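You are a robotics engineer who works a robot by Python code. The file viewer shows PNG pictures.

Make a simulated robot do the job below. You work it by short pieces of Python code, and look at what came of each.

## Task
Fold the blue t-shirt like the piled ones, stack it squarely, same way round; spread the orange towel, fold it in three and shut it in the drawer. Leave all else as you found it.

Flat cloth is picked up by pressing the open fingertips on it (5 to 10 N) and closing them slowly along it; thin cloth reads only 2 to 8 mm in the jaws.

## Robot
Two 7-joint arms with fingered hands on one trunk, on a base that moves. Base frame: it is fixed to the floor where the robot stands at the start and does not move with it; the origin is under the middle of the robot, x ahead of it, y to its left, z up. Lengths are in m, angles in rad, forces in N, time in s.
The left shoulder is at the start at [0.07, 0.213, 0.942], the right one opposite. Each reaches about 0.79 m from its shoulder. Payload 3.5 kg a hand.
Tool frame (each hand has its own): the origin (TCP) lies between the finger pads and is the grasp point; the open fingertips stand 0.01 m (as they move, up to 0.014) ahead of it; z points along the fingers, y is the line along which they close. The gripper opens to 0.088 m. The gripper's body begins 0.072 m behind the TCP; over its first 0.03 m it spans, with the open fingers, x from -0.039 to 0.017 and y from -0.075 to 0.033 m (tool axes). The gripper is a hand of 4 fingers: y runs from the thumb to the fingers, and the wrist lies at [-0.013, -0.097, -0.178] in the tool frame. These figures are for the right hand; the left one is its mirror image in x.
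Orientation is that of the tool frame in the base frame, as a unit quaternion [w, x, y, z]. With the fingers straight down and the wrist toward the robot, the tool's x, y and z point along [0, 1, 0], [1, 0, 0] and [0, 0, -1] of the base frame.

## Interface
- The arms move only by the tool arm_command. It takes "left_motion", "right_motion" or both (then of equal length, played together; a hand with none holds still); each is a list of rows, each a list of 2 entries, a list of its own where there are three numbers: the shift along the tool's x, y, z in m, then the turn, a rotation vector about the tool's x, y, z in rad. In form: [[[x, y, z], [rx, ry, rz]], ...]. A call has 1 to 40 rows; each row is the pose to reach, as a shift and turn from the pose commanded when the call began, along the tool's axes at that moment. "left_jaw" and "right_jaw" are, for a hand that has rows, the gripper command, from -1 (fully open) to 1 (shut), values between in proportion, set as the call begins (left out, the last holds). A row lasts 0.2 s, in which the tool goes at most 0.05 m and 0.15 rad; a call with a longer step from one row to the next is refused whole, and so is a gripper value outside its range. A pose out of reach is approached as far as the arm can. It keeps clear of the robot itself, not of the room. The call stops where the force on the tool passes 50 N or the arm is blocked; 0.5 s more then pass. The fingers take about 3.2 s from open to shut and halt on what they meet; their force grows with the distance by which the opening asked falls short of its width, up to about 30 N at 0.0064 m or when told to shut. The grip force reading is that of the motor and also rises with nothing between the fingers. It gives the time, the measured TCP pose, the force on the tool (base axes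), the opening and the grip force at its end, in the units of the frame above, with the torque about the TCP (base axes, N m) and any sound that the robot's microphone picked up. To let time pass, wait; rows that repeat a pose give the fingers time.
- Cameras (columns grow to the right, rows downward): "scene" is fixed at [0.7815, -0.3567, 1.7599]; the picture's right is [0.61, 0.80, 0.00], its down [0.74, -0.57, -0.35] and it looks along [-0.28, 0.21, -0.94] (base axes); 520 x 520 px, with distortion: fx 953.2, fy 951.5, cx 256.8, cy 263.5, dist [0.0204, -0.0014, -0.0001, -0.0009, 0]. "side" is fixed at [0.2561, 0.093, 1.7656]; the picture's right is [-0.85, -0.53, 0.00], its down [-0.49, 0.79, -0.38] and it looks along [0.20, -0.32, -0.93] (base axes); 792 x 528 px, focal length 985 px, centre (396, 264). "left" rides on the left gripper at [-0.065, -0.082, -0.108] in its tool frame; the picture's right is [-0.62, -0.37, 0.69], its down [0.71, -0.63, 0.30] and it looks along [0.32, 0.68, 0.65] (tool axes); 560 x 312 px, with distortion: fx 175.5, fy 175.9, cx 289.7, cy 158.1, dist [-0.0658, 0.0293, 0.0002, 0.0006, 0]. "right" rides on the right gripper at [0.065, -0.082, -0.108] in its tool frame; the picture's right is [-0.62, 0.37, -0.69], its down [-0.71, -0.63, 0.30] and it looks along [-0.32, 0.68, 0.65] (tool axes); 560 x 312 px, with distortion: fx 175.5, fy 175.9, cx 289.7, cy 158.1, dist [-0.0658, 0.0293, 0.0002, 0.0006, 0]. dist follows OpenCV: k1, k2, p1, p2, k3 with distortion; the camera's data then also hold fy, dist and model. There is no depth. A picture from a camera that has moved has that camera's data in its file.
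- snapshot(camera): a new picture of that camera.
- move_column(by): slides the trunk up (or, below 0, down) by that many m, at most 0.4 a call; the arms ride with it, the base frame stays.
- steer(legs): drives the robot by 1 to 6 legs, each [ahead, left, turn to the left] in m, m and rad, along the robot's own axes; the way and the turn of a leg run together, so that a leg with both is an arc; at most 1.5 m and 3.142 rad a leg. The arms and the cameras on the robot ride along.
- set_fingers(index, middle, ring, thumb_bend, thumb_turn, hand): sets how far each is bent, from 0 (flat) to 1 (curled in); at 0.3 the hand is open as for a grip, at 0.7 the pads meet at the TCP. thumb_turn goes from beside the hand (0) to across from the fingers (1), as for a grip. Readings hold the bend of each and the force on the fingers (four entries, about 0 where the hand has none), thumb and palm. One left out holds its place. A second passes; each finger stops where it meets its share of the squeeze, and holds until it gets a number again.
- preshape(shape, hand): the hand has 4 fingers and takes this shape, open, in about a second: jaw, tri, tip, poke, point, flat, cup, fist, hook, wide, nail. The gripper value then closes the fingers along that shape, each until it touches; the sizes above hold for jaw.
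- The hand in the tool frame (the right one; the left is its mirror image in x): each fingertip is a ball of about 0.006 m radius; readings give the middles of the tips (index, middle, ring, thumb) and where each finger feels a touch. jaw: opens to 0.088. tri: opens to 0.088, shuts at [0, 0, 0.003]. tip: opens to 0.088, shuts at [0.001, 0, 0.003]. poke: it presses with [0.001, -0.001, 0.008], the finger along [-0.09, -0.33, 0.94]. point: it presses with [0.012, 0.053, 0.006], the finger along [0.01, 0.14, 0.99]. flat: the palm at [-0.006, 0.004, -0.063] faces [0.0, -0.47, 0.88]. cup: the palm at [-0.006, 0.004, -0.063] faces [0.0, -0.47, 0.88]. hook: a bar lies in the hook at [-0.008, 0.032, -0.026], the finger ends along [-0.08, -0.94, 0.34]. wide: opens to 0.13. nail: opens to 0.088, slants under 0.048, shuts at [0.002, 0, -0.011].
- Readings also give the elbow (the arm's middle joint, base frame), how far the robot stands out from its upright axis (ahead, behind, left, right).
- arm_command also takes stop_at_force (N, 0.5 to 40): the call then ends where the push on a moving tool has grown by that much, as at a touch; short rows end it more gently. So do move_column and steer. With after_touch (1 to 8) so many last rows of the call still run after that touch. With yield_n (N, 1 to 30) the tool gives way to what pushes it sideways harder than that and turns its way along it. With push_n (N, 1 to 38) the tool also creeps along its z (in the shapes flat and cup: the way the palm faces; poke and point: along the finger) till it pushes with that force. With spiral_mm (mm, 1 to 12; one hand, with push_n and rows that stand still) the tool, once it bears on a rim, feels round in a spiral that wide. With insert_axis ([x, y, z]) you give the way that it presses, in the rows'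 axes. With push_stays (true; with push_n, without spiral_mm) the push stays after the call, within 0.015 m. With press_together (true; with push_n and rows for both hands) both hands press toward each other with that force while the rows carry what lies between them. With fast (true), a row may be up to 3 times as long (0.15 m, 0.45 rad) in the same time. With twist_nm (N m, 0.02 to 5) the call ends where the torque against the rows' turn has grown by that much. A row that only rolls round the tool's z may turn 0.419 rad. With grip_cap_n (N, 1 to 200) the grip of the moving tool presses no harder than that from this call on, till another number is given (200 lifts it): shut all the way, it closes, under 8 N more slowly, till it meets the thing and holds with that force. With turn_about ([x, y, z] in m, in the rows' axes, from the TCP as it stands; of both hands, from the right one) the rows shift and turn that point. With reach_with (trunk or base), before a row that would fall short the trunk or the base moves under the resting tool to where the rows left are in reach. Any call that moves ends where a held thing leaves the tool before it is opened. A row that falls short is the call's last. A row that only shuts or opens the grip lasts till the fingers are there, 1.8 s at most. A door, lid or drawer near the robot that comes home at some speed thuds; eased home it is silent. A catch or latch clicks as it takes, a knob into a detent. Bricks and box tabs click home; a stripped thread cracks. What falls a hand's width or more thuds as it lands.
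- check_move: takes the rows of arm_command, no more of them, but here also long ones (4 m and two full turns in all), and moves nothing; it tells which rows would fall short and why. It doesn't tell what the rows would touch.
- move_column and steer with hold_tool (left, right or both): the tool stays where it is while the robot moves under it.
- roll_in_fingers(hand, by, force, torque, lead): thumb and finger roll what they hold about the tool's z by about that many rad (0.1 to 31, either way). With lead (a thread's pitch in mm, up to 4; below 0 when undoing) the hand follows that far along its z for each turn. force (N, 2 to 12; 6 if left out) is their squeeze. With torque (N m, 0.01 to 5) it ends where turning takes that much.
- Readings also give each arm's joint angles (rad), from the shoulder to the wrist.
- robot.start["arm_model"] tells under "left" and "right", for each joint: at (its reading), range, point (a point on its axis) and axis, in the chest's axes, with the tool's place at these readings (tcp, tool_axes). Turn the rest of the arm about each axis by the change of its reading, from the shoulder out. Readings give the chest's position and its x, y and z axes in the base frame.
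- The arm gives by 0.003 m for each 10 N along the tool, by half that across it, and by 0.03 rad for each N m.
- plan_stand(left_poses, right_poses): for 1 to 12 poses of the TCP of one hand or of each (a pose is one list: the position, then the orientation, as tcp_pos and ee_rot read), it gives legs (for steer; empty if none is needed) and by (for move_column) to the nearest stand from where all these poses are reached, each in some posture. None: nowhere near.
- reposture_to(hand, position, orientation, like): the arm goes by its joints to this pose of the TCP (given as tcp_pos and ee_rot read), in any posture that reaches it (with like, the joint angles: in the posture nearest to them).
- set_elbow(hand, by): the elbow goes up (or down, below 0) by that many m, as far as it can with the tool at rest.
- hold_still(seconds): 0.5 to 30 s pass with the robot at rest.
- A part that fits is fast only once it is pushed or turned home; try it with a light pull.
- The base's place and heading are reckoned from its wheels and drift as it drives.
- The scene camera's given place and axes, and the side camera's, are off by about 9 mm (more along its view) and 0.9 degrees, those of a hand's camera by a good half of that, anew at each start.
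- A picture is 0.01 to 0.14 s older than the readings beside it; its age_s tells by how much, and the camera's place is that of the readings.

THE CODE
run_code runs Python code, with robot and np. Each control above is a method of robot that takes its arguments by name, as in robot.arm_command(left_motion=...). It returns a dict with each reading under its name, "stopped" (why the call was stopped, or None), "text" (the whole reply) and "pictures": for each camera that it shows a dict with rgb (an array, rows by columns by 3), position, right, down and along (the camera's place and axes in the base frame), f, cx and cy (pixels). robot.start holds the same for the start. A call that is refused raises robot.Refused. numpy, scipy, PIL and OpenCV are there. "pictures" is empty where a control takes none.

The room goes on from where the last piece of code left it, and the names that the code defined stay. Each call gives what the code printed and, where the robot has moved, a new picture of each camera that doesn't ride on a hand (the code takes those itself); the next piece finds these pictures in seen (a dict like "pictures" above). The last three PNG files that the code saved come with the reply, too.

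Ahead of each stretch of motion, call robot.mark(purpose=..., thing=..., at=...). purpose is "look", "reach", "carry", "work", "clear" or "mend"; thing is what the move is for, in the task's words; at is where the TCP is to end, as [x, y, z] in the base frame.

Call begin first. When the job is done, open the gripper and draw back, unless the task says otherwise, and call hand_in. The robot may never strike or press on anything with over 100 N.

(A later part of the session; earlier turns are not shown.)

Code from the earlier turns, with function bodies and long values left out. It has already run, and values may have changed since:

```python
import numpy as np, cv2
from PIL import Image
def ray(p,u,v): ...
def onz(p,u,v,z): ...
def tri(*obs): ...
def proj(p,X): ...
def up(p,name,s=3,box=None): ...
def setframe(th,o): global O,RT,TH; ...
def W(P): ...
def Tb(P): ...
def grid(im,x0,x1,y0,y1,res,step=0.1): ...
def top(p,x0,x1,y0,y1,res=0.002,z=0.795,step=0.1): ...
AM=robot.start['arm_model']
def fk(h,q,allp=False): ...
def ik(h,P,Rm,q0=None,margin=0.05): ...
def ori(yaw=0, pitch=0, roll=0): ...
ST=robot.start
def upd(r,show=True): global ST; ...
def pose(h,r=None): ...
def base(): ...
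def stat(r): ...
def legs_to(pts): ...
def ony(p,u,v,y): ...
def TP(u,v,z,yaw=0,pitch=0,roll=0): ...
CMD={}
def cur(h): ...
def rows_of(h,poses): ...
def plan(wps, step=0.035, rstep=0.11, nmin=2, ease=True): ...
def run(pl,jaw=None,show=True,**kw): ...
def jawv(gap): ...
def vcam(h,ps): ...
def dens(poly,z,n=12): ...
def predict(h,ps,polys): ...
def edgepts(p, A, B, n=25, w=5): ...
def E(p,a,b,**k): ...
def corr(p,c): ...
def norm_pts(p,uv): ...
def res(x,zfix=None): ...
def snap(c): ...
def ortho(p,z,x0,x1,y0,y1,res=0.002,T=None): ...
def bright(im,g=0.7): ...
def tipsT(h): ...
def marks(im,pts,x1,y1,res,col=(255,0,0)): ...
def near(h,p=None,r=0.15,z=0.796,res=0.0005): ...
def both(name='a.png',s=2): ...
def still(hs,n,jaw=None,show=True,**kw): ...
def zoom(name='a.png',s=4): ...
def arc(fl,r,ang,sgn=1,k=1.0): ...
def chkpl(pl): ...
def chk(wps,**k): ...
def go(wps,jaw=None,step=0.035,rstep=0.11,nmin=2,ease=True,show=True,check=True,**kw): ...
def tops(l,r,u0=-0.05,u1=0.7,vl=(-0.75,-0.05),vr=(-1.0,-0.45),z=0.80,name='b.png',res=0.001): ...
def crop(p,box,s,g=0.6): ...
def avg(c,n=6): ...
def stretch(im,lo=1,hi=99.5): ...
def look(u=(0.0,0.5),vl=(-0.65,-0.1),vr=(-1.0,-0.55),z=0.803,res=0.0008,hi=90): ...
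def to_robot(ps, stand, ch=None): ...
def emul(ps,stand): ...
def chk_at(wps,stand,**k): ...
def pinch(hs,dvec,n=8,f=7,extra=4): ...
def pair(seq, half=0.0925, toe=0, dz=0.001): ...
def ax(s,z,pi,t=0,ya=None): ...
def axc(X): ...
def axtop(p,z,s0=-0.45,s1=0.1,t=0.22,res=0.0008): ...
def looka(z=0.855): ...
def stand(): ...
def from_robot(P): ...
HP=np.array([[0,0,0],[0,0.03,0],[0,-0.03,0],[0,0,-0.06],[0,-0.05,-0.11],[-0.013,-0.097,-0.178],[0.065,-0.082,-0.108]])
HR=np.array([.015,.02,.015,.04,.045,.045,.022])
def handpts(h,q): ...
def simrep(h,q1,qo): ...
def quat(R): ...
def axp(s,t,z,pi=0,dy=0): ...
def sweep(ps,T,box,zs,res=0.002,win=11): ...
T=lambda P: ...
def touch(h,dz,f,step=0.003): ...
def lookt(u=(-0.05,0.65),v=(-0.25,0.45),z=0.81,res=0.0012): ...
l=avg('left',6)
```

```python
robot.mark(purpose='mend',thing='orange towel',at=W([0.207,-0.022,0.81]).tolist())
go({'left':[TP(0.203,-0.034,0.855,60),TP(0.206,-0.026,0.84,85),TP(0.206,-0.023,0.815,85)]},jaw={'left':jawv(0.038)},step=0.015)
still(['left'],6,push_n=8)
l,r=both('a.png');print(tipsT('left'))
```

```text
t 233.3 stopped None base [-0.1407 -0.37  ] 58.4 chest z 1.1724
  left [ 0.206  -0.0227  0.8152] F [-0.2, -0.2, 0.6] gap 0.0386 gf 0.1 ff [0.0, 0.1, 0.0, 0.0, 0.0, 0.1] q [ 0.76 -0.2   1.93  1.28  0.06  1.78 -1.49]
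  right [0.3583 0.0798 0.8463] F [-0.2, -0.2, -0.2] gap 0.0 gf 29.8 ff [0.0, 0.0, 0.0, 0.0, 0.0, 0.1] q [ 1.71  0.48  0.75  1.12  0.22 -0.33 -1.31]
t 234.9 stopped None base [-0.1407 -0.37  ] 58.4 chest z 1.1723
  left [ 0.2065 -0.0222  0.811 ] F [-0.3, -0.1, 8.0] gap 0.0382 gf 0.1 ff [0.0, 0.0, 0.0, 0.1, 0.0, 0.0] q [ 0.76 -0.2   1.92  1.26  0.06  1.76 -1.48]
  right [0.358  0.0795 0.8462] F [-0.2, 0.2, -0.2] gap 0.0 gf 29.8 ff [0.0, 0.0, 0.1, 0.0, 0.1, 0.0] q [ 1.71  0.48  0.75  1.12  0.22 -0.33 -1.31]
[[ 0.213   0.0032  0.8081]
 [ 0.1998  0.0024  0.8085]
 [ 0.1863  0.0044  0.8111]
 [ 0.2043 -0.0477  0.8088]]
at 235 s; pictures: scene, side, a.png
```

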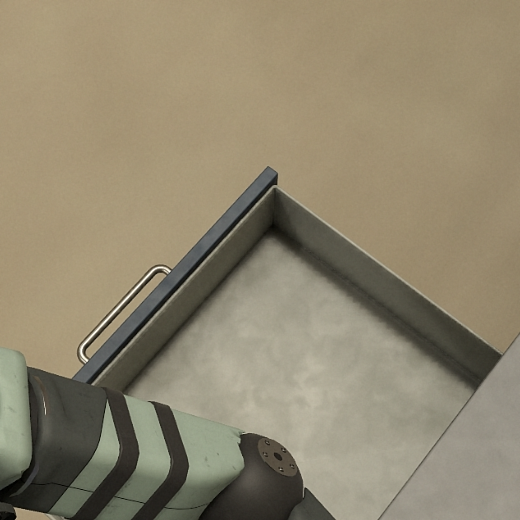

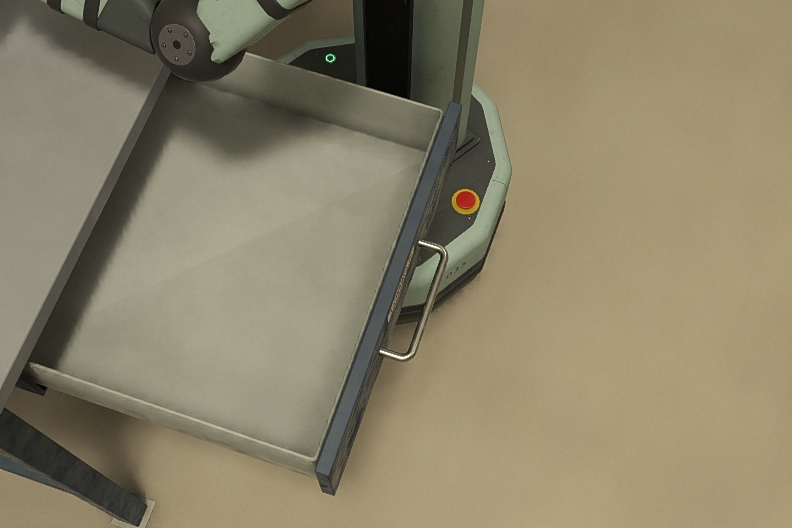

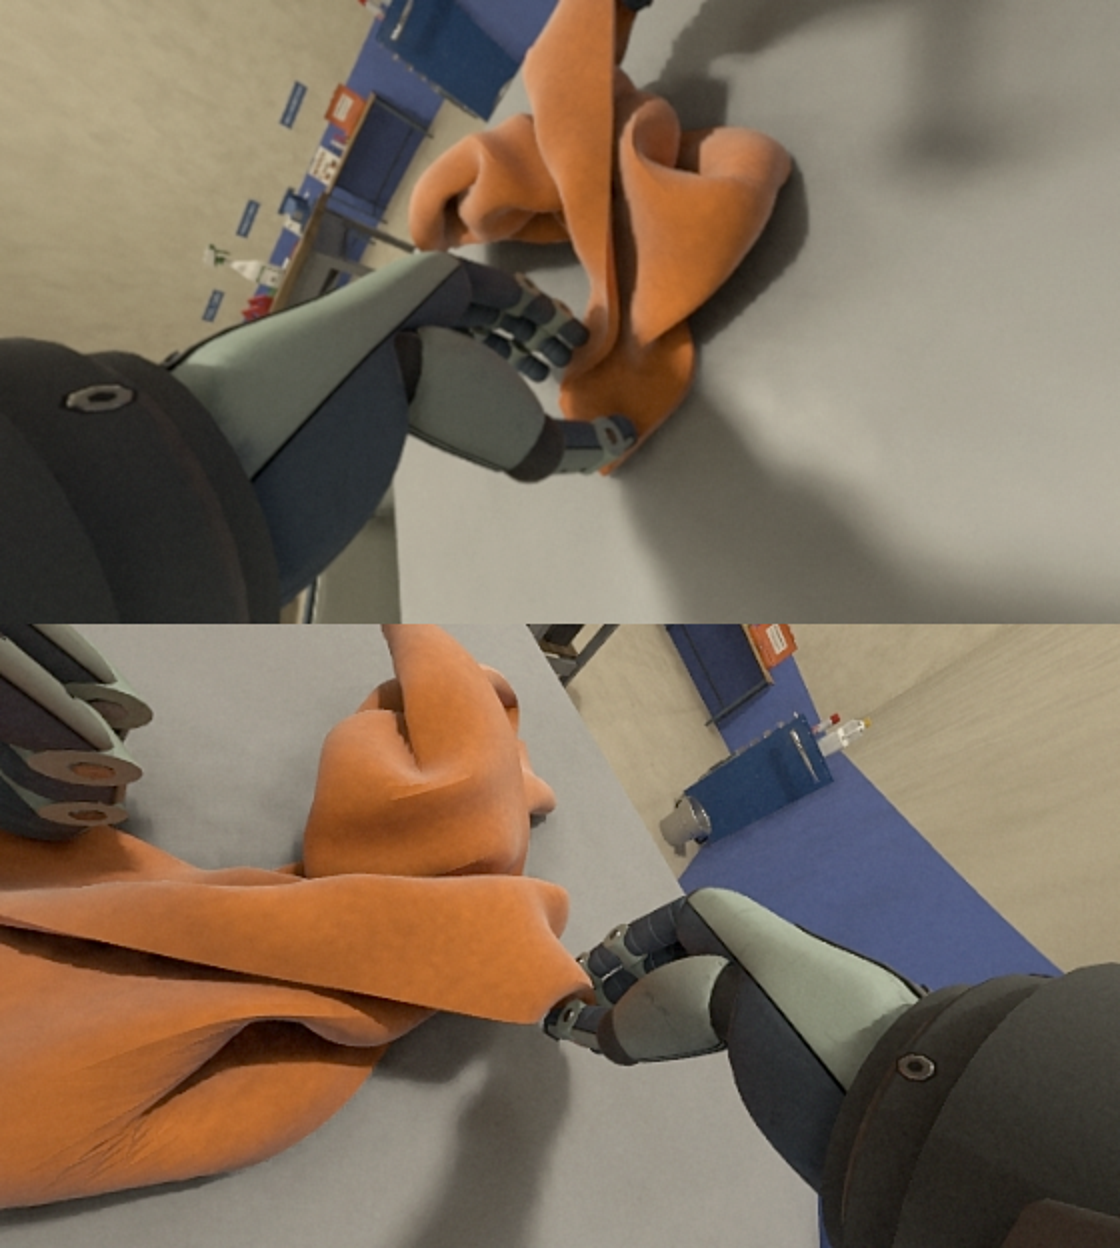

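```python
print(Tb(ST['left_elbow']))
go({'left':[TP(0.206,-0.024,0.84,80),TP(0.206,-0.042,0.842,78)]},jaw={'left':jawv(0.034)},step=0.012)
l=avg('left',6);l,r=both('a.png');print(tipsT('left'))
Image.fromarray(marks(top(l,0.14,0.32,-0.10,0.08,0.00025,0.80,0.02),tipsT('left'),0.32,0.08,0.00025)).save('b.png')
```

```text
[-0.1077 -0.0691  0.974 ]
t 235.8 stopped stopped in row 3 (left hand): the held thing left the tool; the commanded pose is now the measured one base [-0.1407 -0.37  ] 58.4 chest z 1.1718
  left [ 0.2051 -0.0233  0.8334] F [-0.3, -0.3, -0.3] gap 0.0298 gf 0.0 ff [0.0, 0.1, 0.1, 0.0, 0.1, 0.0] q [ 0.76 -0.18  1.97  1.35  0.1   1.8  -1.55]
  right [0.3582 0.0797 0.8466] F [0.1, 0.2, 0.1] gap 0.0 gf 29.7 ff [0.0, 0.0, 0.0, 0.0, 0.0, 0.0] q [ 1.71  0.48  0.75  1.12  0.22 -0.33 -1.31]
[[ 0.2134 -0.0026  0.8302]
 [ 0.1996 -0.0009  0.8306]
 [ 0.1859  0.002   0.8337]
 [ 0.2016 -0.044   0.8311]]
at 236 s; pictures: scene, side, a.png, b.png
```

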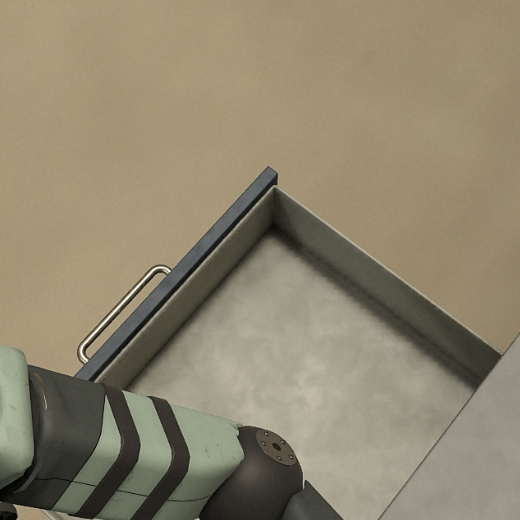

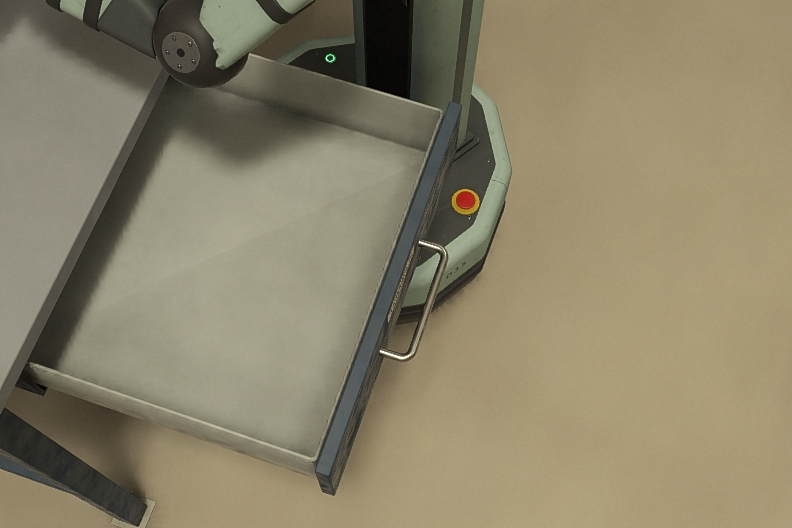

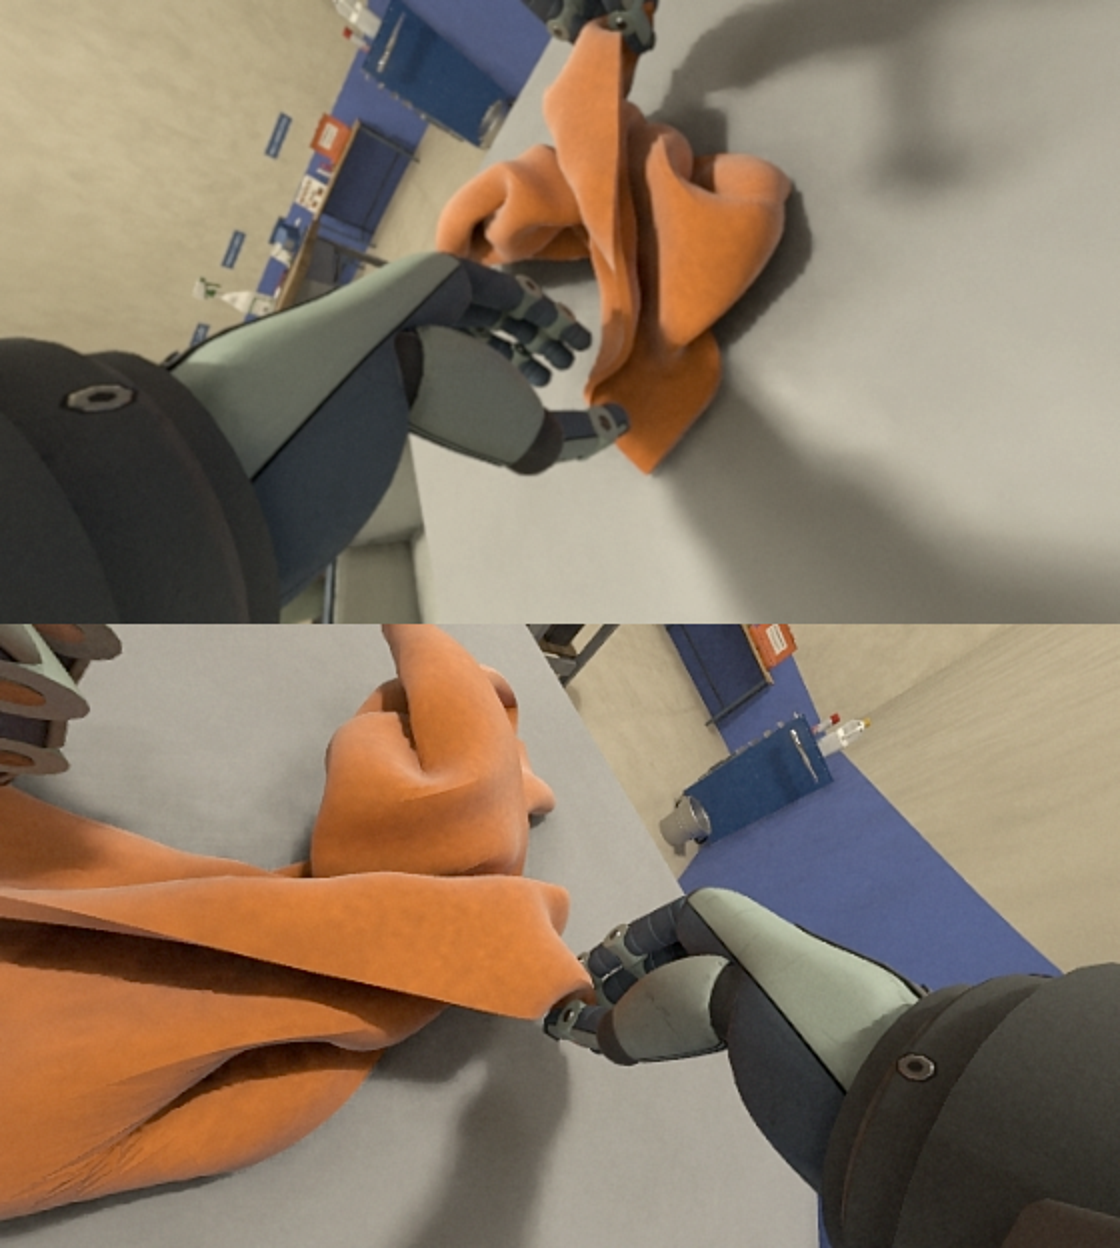

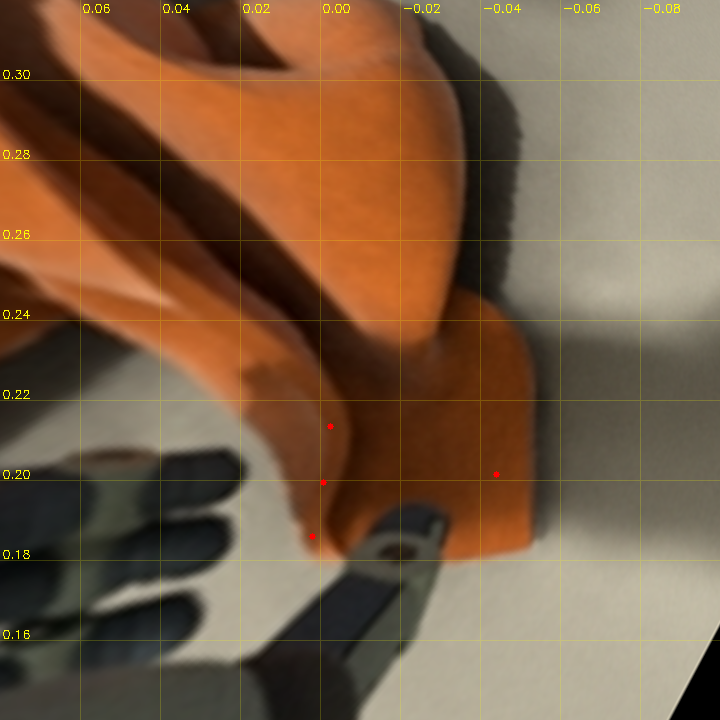

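```python
stat()
import inspect
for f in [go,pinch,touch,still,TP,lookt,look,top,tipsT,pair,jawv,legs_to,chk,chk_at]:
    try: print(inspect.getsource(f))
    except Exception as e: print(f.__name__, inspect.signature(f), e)
```

```text
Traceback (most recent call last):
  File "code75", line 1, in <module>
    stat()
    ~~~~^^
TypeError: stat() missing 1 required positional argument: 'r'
at 236 s; pictures: none, as the robot has not moved
```

```python
import inspect
stat(ST)
print(tipsT('left'),tipsT('right'))
l,r=lookt(u=(0.05,0.5),v=(-0.15,0.3),z=0.80,res=0.0008)
```

```text
t 235.8 stopped stopped in row 3 (left hand): the held thing left the tool; the commanded pose is now the measured one base [-0.1407 -0.37  ] 58.4 chest z 1.1718
  left [ 0.2051 -0.0233  0.8334] F [-0.3, -0.3, -0.3] gap 0.0298 gf 0.0 ff [0.0, 0.1, 0.1, 0.0, 0.1, 0.0] q [ 0.76 -0.18  1.97  1.35  0.1   1.8  -1.55]
  right [0.3582 0.0797 0.8466] F [0.1, 0.2, 0.1] gap 0.0 gf 29.7 ff [0.0, 0.0, 0.0, 0.0, 0.0, 0.0] q [ 1.71  0.48  0.75  1.12  0.22 -0.33 -1.31]
[[ 0.2134 -0.0026  0.8302]
 [ 0.1996 -0.0009  0.8306]
 [ 0.1859  0.002   0.8337]
 [ 0.2016 -0.044   0.8311]] [[0.3518 0.0861 0.8434]
 [0.3677 0.0848 0.8414]
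 [0.3802 0.0825 0.8462]
 [0.3594 0.0721 0.844 ]]
at 236 s; pictures: a.png, b.png
```

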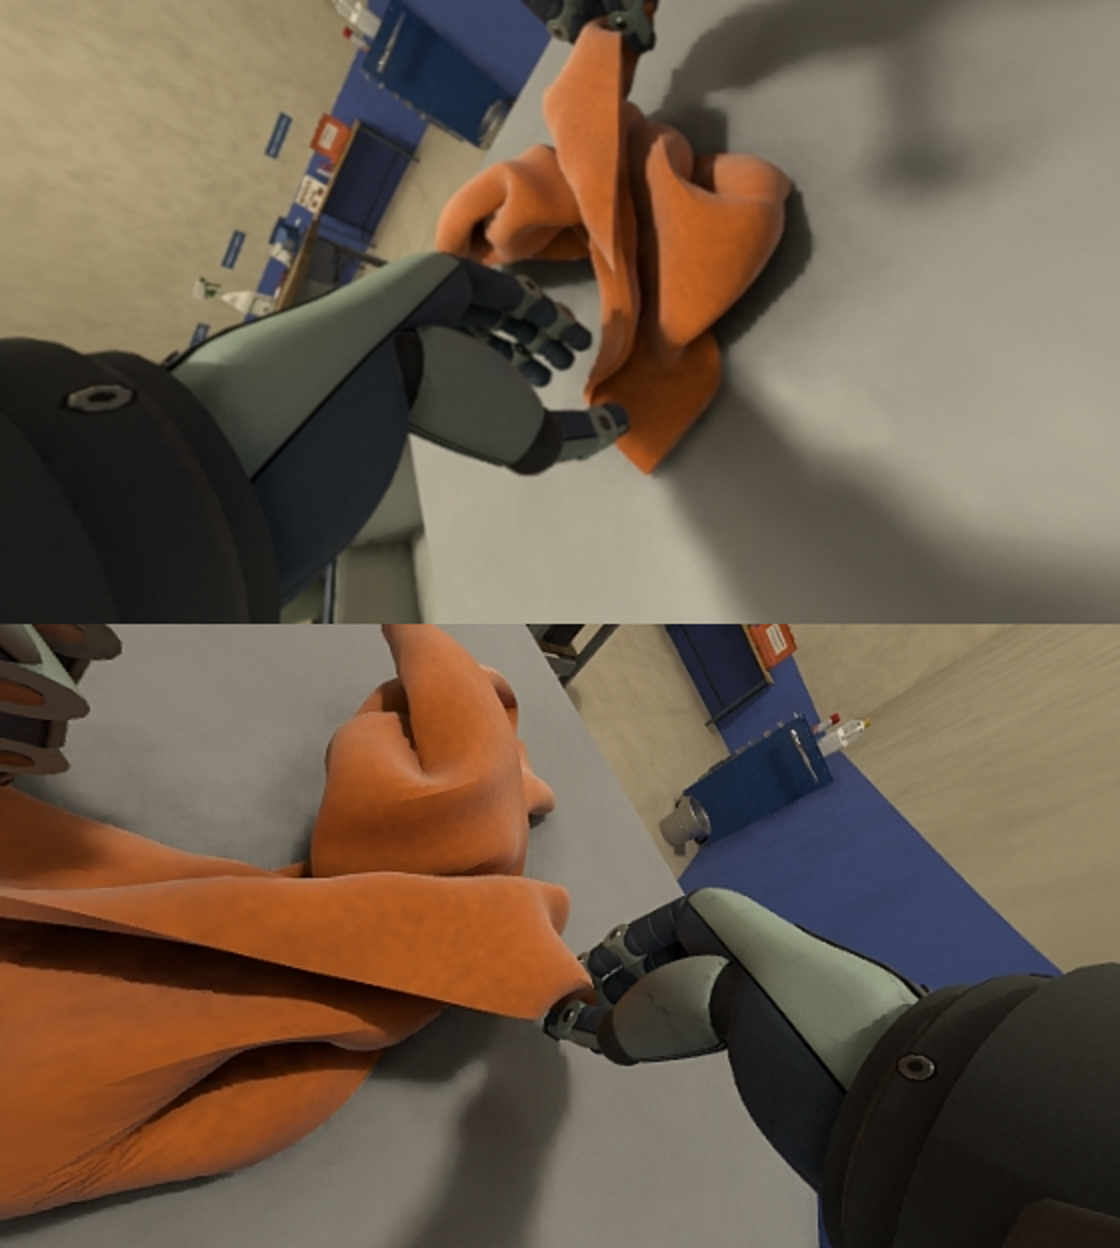

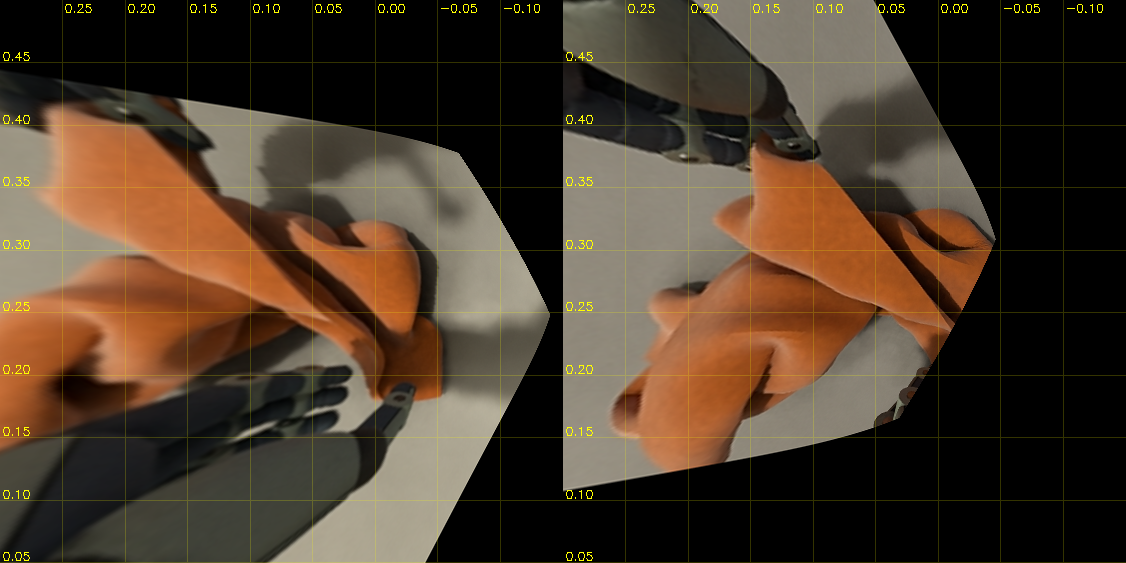

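```python
robot.mark(purpose="reach",thing="orange towel (second corner)",at=W([0.203,-0.036,0.811]).tolist())
CMD.clear()
r=go({'left':[TP(0.204,-0.034,0.826,81),TP(0.204,-0.036,0.816,81)]},jaw={'left':jawv(0.035)},step=0.006,nmin=4)
print(tipsT('left'))
l,rr=zoom()
```

```text
t 237.3 stopped None base [-0.1407 -0.37  ] 58.4 chest z 1.1719
  left [ 0.2038 -0.0356  0.8159] F [-0.3, -0.6, 0.0] gap 0.0346 gf 0.1 ff [0.1, 0.0, 0.1, 0.0, 0.0, 0.0] q [ 0.74 -0.18  1.92  1.34  0.09  1.77 -1.51]
  right [0.3582 0.0797 0.8462] F [-0.4, 0.2, -0.3] gap 0.0 gf 29.6 ff [0.0, 0.0, 0.0, 0.1, 0.1, 0.0] q [ 1.71  0.48  0.75  1.12  0.22 -0.33 -1.31]
[[ 0.2129 -0.0133  0.8126]
 [ 0.1985 -0.0115  0.8125]
 [ 0.1846 -0.0085  0.8156]
 [ 0.2005 -0.0599  0.8136]]
at 237 s; pictures: scene, side, a.png
```

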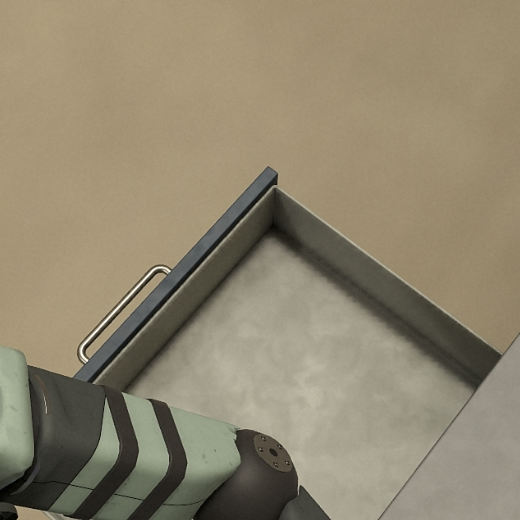

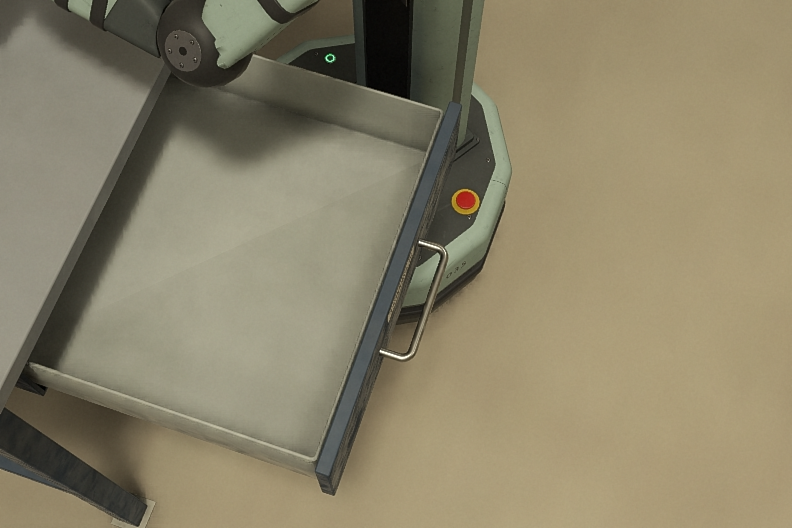

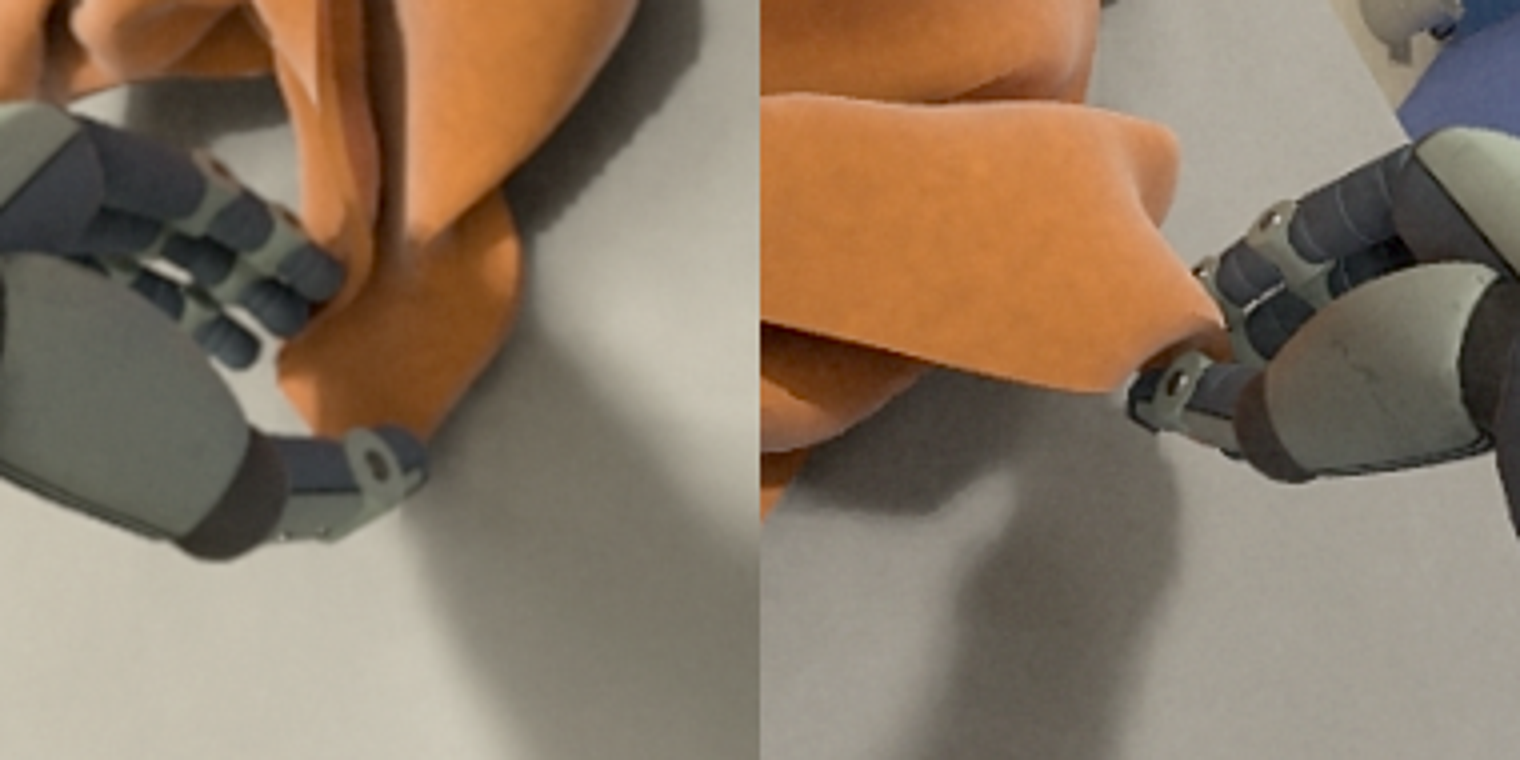

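```python
robot.mark(purpose="reach",thing="orange towel (second corner)",at=W([0.204,-0.036,0.810]).tolist())
r=pinch(['left'],{'left':(0,0.0)},n=6,f=8,extra=3)
print(ST['left_fingertips']);print(tipsT('left'))
l,rr=zoom()
```

```text
t 238.6 stopped None base [-0.1407 -0.37  ] 58.4 chest z 1.1722
  left [ 0.2046 -0.0357  0.8113] F [-1.1, 0.4, 7.7] gap 0.0358 gf 0.0 ff [0.0, 0.1, 0.0, 0.0, 0.1, 0.0] q [ 0.74 -0.19  1.9   1.32  0.09  1.76 -1.5 ]
  right [0.3579 0.0795 0.8464] F [-0.3, 0.4, -0.1] gap 0.0 gf 30.0 ff [0.0, 0.0, 0.0, 0.1, 0.0, 0.0] q [ 1.71  0.48  0.75  1.12  0.22 -0.33 -1.31]
t 242.8 stopped None base [-0.1407 -0.37  ] 58.4 chest z 1.1722
  left [ 0.2048 -0.0363  0.8131] F [-0.6, -2.0, 7.7] gap 0.0 gf 30.0 ff [0.1, 0.0, 0.0, 0.1, 0.1, 0.1] q [ 0.74 -0.19  1.91  1.32  0.09  1.76 -1.5 ]
  right [0.3579 0.0794 0.8466] F [-0.1, 0.2, 0.0] gap 0.0 gf 29.6 ff [0.1, 0.0, 0.1, 0.0, 0.0, 0.1] q [ 1.71  0.48  0.75  1.12  0.22 -0.33 -1.31]
[[-0.0053, 0.0063, 0.0041], [0.0092, 0.0059, 0.0039], [0.0221, -0.0005, 0.0011], [-0.0004, -0.0043, 0.0035]]
[[ 0.2111 -0.0309  0.8091]
 [ 0.1967 -0.029   0.8092]
 [ 0.1829 -0.0333  0.8119]
 [ 0.2046 -0.0406  0.8096]]
at 243 s; pictures: scene, side, a.png
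```

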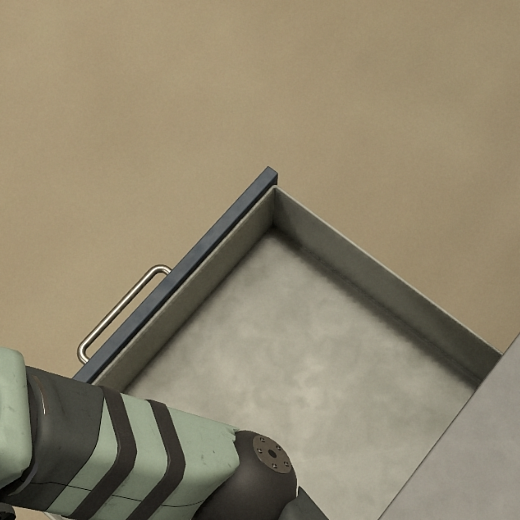

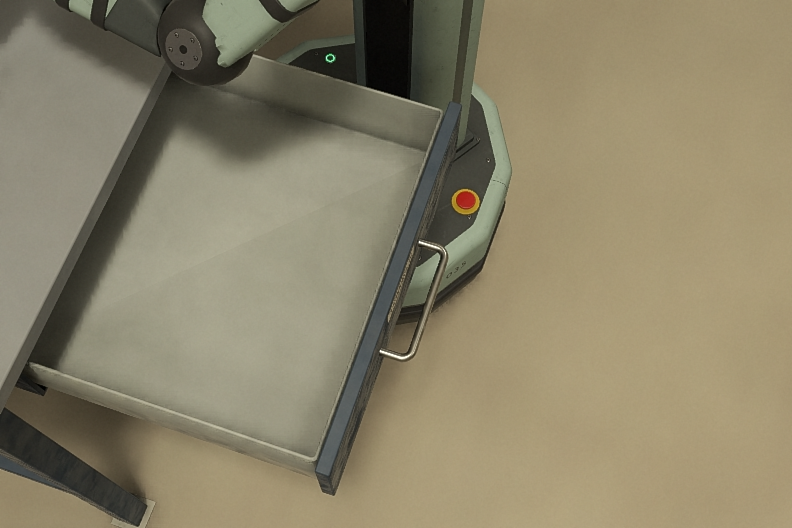

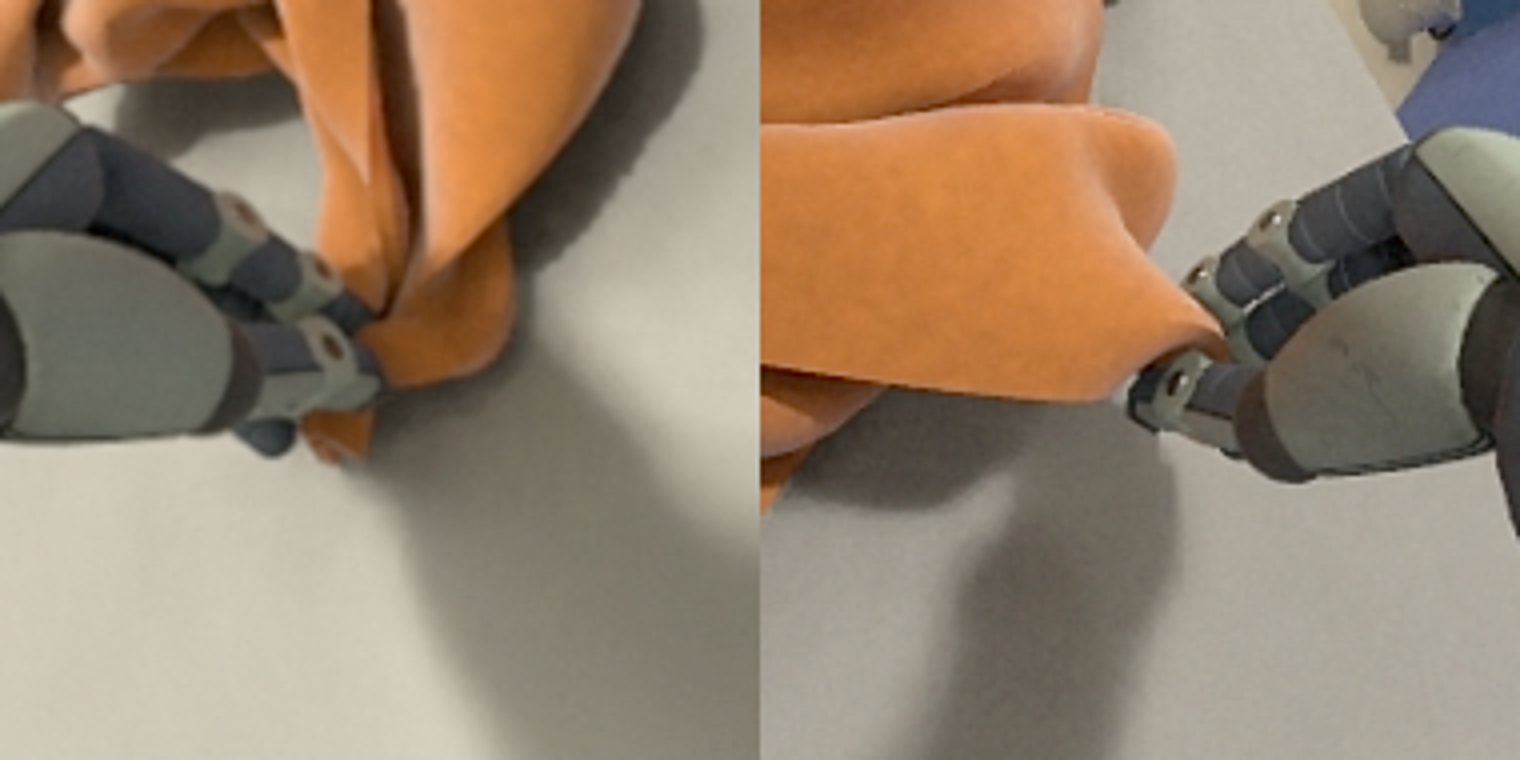

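```python
print(np.round(AM['left']['range'],2).tolist());print(np.round(AM['right']['range'],2).tolist())
print(np.round(AM['left']['axis'],2).tolist(),np.round(AM['left']['point'],3).tolist(),np.round(AM['left']['at'],2))
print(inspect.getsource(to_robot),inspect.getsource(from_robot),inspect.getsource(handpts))
print(ST['trunk travel left (down, up)'],ST['stands out'])
def RP(f,l,z,yaw=0,pitch=0,roll=0,st=None):
    u,v,hd=st or stand();a=np.radians(hd)
    return TP(u+f*np.cos(a)-l*np.sin(a),v+f*np.sin(a)+l*np.cos(a),z,hd+yaw,pitch,roll)
for z,pi in[(1.0,0),(1.05,10),(1.1,10),(1.15,15),(1.2,25)]:
    w={'left':[TP(0.205,-0.036,0.86,81),RP(0.5,0.0,(0.86+z)/2,10,pi/2),RP(0.5,0.125,z,0,pi)],'right':[TP(0.358,0.079,0.87,100),RP(0.58,-0.18,(0.86+z)/2,20,pi/2),RP(0.5,-0.125,z,0,pi)]}
    print(z,pi,end=' ');chk(w)
```

```text
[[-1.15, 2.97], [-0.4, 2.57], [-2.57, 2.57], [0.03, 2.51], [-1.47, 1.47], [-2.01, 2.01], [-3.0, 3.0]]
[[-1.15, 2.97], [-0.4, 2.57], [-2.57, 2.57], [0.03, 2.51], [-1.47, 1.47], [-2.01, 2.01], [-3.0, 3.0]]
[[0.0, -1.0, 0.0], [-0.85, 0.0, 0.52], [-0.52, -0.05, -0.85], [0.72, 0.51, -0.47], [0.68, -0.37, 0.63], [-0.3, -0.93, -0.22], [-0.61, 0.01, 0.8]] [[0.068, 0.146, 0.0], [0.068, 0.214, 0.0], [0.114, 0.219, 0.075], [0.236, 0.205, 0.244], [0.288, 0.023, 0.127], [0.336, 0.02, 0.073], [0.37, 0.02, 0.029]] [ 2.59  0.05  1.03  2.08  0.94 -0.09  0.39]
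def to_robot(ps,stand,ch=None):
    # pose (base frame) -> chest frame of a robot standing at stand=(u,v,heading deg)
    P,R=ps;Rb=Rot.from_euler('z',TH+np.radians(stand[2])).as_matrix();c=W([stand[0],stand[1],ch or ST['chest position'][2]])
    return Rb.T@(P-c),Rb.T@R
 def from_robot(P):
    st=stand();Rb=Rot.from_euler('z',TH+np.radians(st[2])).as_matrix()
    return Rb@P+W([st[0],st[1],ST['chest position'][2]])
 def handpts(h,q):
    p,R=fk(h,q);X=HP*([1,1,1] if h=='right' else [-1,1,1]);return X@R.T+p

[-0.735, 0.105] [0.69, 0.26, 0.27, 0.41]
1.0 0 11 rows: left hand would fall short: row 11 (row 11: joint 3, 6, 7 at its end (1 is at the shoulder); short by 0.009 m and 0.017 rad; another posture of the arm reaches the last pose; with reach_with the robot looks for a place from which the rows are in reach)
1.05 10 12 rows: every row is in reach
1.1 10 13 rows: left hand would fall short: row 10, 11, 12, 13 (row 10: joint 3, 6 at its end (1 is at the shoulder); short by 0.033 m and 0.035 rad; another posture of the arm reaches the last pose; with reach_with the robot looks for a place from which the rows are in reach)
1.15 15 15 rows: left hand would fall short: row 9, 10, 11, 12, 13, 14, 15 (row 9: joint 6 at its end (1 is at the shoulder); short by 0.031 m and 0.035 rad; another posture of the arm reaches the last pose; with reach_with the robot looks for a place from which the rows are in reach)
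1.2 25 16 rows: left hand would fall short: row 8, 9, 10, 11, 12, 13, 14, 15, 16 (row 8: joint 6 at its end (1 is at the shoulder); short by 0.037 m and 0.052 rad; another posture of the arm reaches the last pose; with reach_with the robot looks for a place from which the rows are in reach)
at 243 s; pictures: scene, side
```

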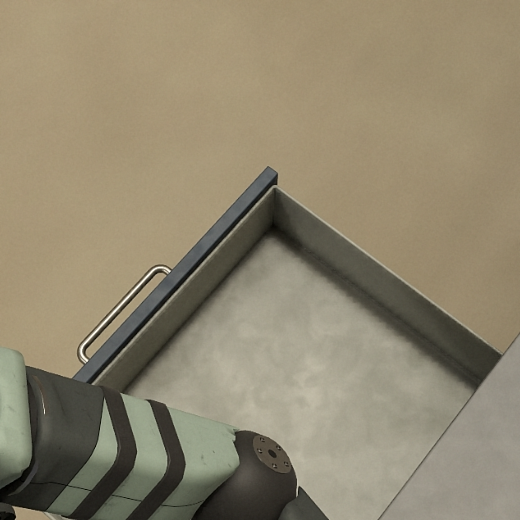

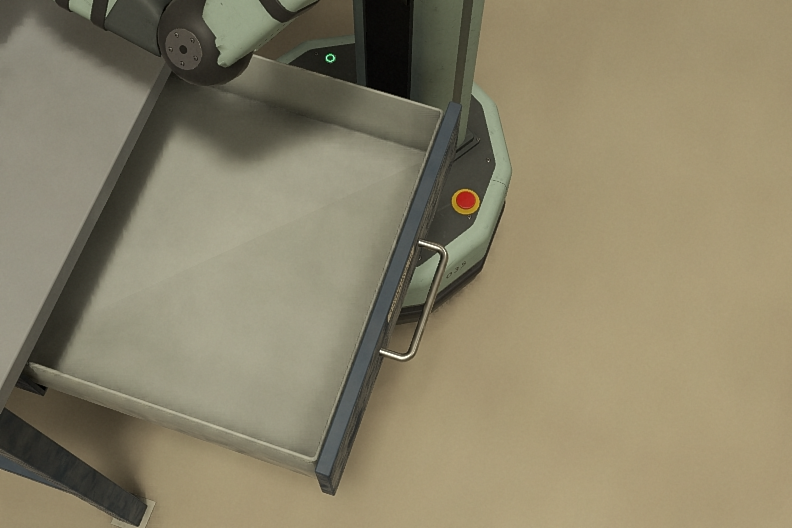

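```python
q0=np.array(ST['left_joint angles']);qr0=np.array(ST['right_joint angles'])
print('now L',np.round(fk('left',q0)[0],3),'R',np.round(fk('right',qr0)[0],3))
def CP(f,l,z,yaw=0,pitch=0,roll=0): return np.array([f,l,z]),ori(yaw,pitch,roll)
def pathinfo(q1,qr,q0=q0):
    pr=fk('right',qr)[0];o=handpts('right',qr);ds=[];md=9;mz=9;ang=0;P=[]
    for t in np.linspace(0,1,21):
        q=q0+(q1-q0)*t;p,R=fk('left',q);X=handpts('left',q)
        D=np.linalg.norm(X[:,None]-o[None],axis=2)-HR[:,None]-HR[None]
        md=min(md,D.min());mz=min(mz,(X[:,2]-HR).min());ds.append(np.linalg.norm(p-pr));ang=max(ang,np.degrees(np.arccos(-R[2,2])));P.append(p)
    return round(min(ds),3),round(max(ds),3),round(md,3),round(mz,3),round(ang),np.round(P[10],3)
for (f,l,z,ya,pi) in[(0.5,0.05,-0.3,0,0),(0.5,0.05,-0.25,0,0),(0.5,0.1,-0.2,0,5),(0.5,0.125,-0.15,0,10),(0.55,0.03,-0.25,10,10),(0.55,0.03,-0.3,10,10),(0.5,0.125,-0.08,0,10)]:
    for seed in([2.0,0.3,0.7,1.9,0.8,0.4,-0.3],[1.5,0.2,1.0,1.6,0.7,0.7,-0.6]):
        q1,e1,e2=ik('left',*CP(f,l,z,ya,pi),q0=seed)
        print((f,l,z,ya,pi),np.round(q1,2),round(e1,4),round(e2,3),pathinfo(q1,qr0))
```

```text
now L [ 0.461 -0.122 -0.356] R [ 0.639 -0.191 -0.322]
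(0.5, 0.05, -0.3, 0, 0) [1.93 0.13 0.86 1.86 0.91 0.46 0.1 ] 0.0 0.0 (np.float64(0.146), np.float64(0.279), np.float64(0.001), np.float64(-0.376), 30, array([ 0.486, -0.191, -0.276]))
(0.5, 0.05, -0.3, 0, 0) [ 1.73  0.27  1.15  1.82  1.14  0.59 -0.04] 0.0 0.0 (np.float64(0.136), np.float64(0.279), np.float64(0.007), np.float64(-0.376), 25, array([ 0.509, -0.151, -0.287]))
(0.5, 0.05, -0.25, 0, 0) [2.07 0.15 0.9  1.91 0.95 0.36 0.12] 0.0 0.0 (np.float64(0.143), np.float64(0.287), np.float64(-0.018), np.float64(-0.376), 32, array([ 0.491, -0.197, -0.246]))
(0.5, 0.05, -0.25, 0, 0) [1.86 0.28 1.18 1.88 1.2  0.47 0.01] 0.0 0.0 (np.float64(0.135), np.float64(0.287), np.float64(-0.004), np.float64(-0.376), 27, array([ 0.512, -0.161, -0.257]))
(0.5, 0.1, -0.2, 0, 5) [2.23 0.32 0.86 2.09 0.94 0.4  0.09] 0.0 0.0 (np.float64(0.139), np.float64(0.344), np.float64(-0.027), np.float64(-0.376), 34, array([ 0.51 , -0.167, -0.218]))
(0.5, 0.1, -0.2, 0, 5) [2.02 0.45 1.15 2.06 1.2  0.48 0.01] 0.0 0.0 (np.float64(0.133), np.float64(0.344), np.float64(0.004), np.float64(-0.376), 30, array([ 0.528, -0.134, -0.227]))
(0.5, 0.125, -0.15, 0, 10) [2.38 0.42 0.86 2.18 0.95 0.4  0.07] 0.0 0.0 (np.float64(0.138), np.float64(0.385), np.float64(-0.01), np.float64(-0.376), 36, array([ 0.524, -0.15 , -0.19 ]))
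(0.5, 0.125, -0.15, 0, 10) [2.15 0.55 1.16 2.16 1.23 0.46 0.  ] 0.0 0.0 (np.float64(0.133), np.float64(0.385), np.float64(0.009), np.float64(-0.376), 32, array([ 0.54 , -0.119, -0.197]))
(0.55, 0.03, -0.25, 10, 10) [ 1.98 -0.03  0.91  1.68  1.1   0.45  0.31] 0.0 0.0 (np.float64(0.146), np.float64(0.249), np.float64(-0.004), np.float64(-0.376), 30, array([ 0.492, -0.208, -0.267]))
(0.55, 0.03, -0.25, 10, 10) [1.78 0.1  1.19 1.64 1.33 0.63 0.17] 0.0 0.0 (np.float64(0.132), np.float64(0.249), np.float64(-0.006), np.float64(-0.376), 26, array([ 0.518, -0.166, -0.276]))
(0.55, 0.03, -0.3, 10, 10) [ 1.84 -0.05  0.87  1.61  1.07  0.55  0.29] 0.0 0.0 (np.float64(0.147), np.float64(0.239), np.float64(0.007), np.float64(-0.376), 28, array([ 0.489, -0.199, -0.297]))
(0.55, 0.03, -0.3, 10, 10) [1.64 0.1  1.18 1.57 1.27 0.75 0.1 ] 0.0 0.0 (np.float64(0.13), np.float64(0.239), np.float64(0.011), np.float64(-0.376), 23, array([ 0.517, -0.151, -0.305]))
(0.5, 0.125, -0.08, 0, 10) [2.53 0.46 0.93 2.14 1.01 0.18 0.01] 0.0 0.0 (np.float64(0.132), np.float64(0.421), np.float64(-0.008), np.float64(-0.376), 37, array([ 0.541, -0.151, -0.152]))
(0.5, 0.125, -0.08, 0, 10) [ 2.28  0.57  1.26  2.11  1.3   0.26 -0.05] 0.0 0.0 (np.float64(0.129), np.float64(0.421), np.float64(0.006), np.float64(-0.376), 33, array([ 0.554, -0.122, -0.159]))
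at 243 s; pictures: none, as the robot has not moved
```

```python
for pi,z in[(15,1.05),(20,1.05),(25,1.05),(20,1.08)]:
    w={'left':[TP(0.205,-0.036,0.86,81),RP(0.5,0.0,(0.86+z)/2,10,pi/2),RP(0.5,0.115,z,0,pi)],'right':[TP(0.358,0.079,0.875,100),RP(0.58,-0.19,(0.86+z)/2,20,pi/2),RP(0.5,-0.115,z,0,pi)]}
    print(z,pi,end=' ');chk(w)
pi,z=15,1.05
w={'left':[TP(0.205,-0.036,0.86,81),RP(0.5,0.0,(0.86+z)/2,10,pi/2),RP(0.5,0.115,z,0,pi)],'right':[TP(0.358,0.079,0.875,100),RP(0.58,-0.19,(0.86+z)/2,20,pi/2),RP(0.5,-0.115,z,0,pi)]}
pl=plan(w,step=0.025)
def hp(h,ps): 
    X=HP*([1,1,1] if h=='right' else [-1,1,1]);return X@ps[1].T+ps[0]
def clr(pl): return [(round(float(np.linalg.norm(a[0]-b[0])),3),round(float((np.linalg.norm(hp('left',a)[:,None]-hp('right',b)[None],axis=2)-HR[:,None]-HR[None]).min()),3)) for a,b in zip(pl['left'],pl['right'])]
print(clr(pl))
```

```text
1.05 15 12 rows: every row is in reach
1.05 20 12 rows: every row is in reach
1.05 25 12 rows: every row is in reach
1.08 20 13 rows: every row is in reach
[(0.194, 0.068), (0.193, 0.064), (0.192, 0.06), (0.189, 0.055), (0.185, 0.052), (0.182, 0.054), (0.182, 0.048), (0.189, 0.044), (0.2, 0.047), (0.21, 0.054), (0.218, 0.058), (0.223, 0.06), (0.226, 0.061), (0.228, 0.06), (0.229, 0.059), (0.23, 0.057), (0.23, 0.056)]
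at 243 s; pictures: scene, side
```

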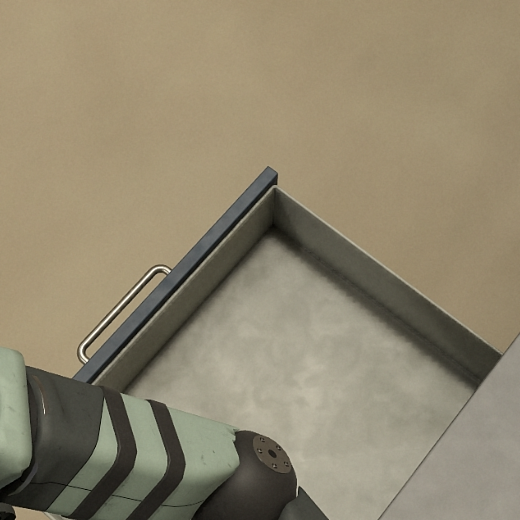

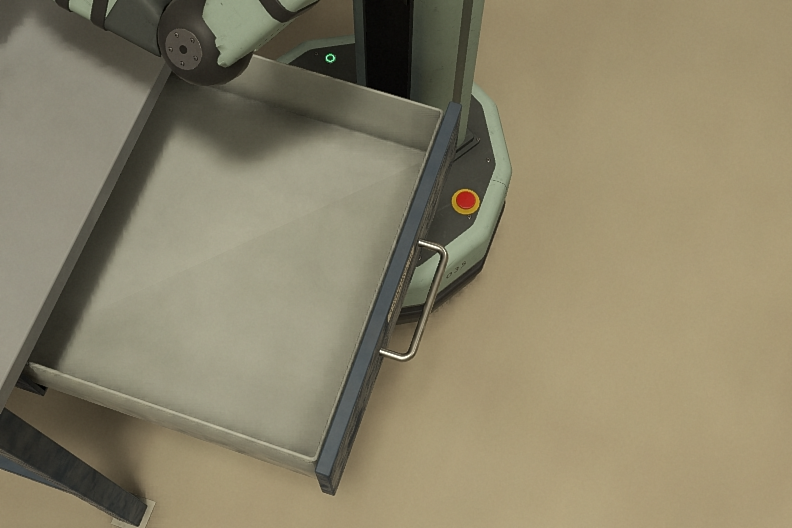

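```python
pi,z=15,1.05
w={'left':[TP(0.205,-0.036,0.86,81),RP(0.5,-0.03,(0.86+z)/2,10,pi/2),RP(0.53,0.075,z,0,pi)],'right':[TP(0.358,0.079,0.875,100),RP(0.6,-0.21,(0.86+z)/2,20,pi/2),RP(0.53,-0.155,z,0,pi)]}
print(clr(plan(w,step=0.025)))
robot.mark(purpose="work",thing="orange towel (lift by two corners to spread it)",at=w['right'][-1][0].tolist())
r=go(w,step=0.022)
print(ST['left_fingertips'],ST['right_fingertips'],Tb(np.array(ST['left_elbow'])))
l,rr=both()
```

```text
[(0.194, 0.068), (0.193, 0.064), (0.192, 0.06), (0.19, 0.055), (0.187, 0.052), (0.186, 0.056), (0.189, 0.054), (0.198, 0.053), (0.208, 0.057), (0.216, 0.06), (0.221, 0.061), (0.224, 0.06), (0.226, 0.059), (0.228, 0.058), (0.229, 0.056), (0.23, 0.056)]
t 247.5 stopped None base [-0.1407 -0.37  ] 58.4 chest z 1.1712
  left [0.0728 0.1216 1.0459] F [-0.1, -0.3, -0.6] gap 0.0 gf 30.2 ff [0.0, 0.0, 0.0, 0.0, 0.0, 0.0] q [ 0.76  0.2   2.49  2.1  -0.22  1.87 -2.69]
  right [0.269  0.0011 1.0495] F [-0.6, 0.6, -0.3] gap 0.0 gf 29.0 ff [0.0, 0.0, 0.0, 0.0, 0.0, 0.0] q [ 2.37  0.6   0.92  2.16  1.    0.45 -0.12]
[[-0.006, 0.0065, 0.0049], [0.009, 0.0057, 0.0039], [0.0221, -0.0005, 0.0011], [-0.0017, -0.0018, 0.0027]] [[0.0052, 0.0074, 0.0032], [-0.0104, 0.0034, 0.0064], [-0.0229, -0.0007, -0.0002], [-0.0019, -0.0067, 0.0025]] [-0.208   0.0111  0.9759]
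at 248 s; pictures: scene, side, a.png
```

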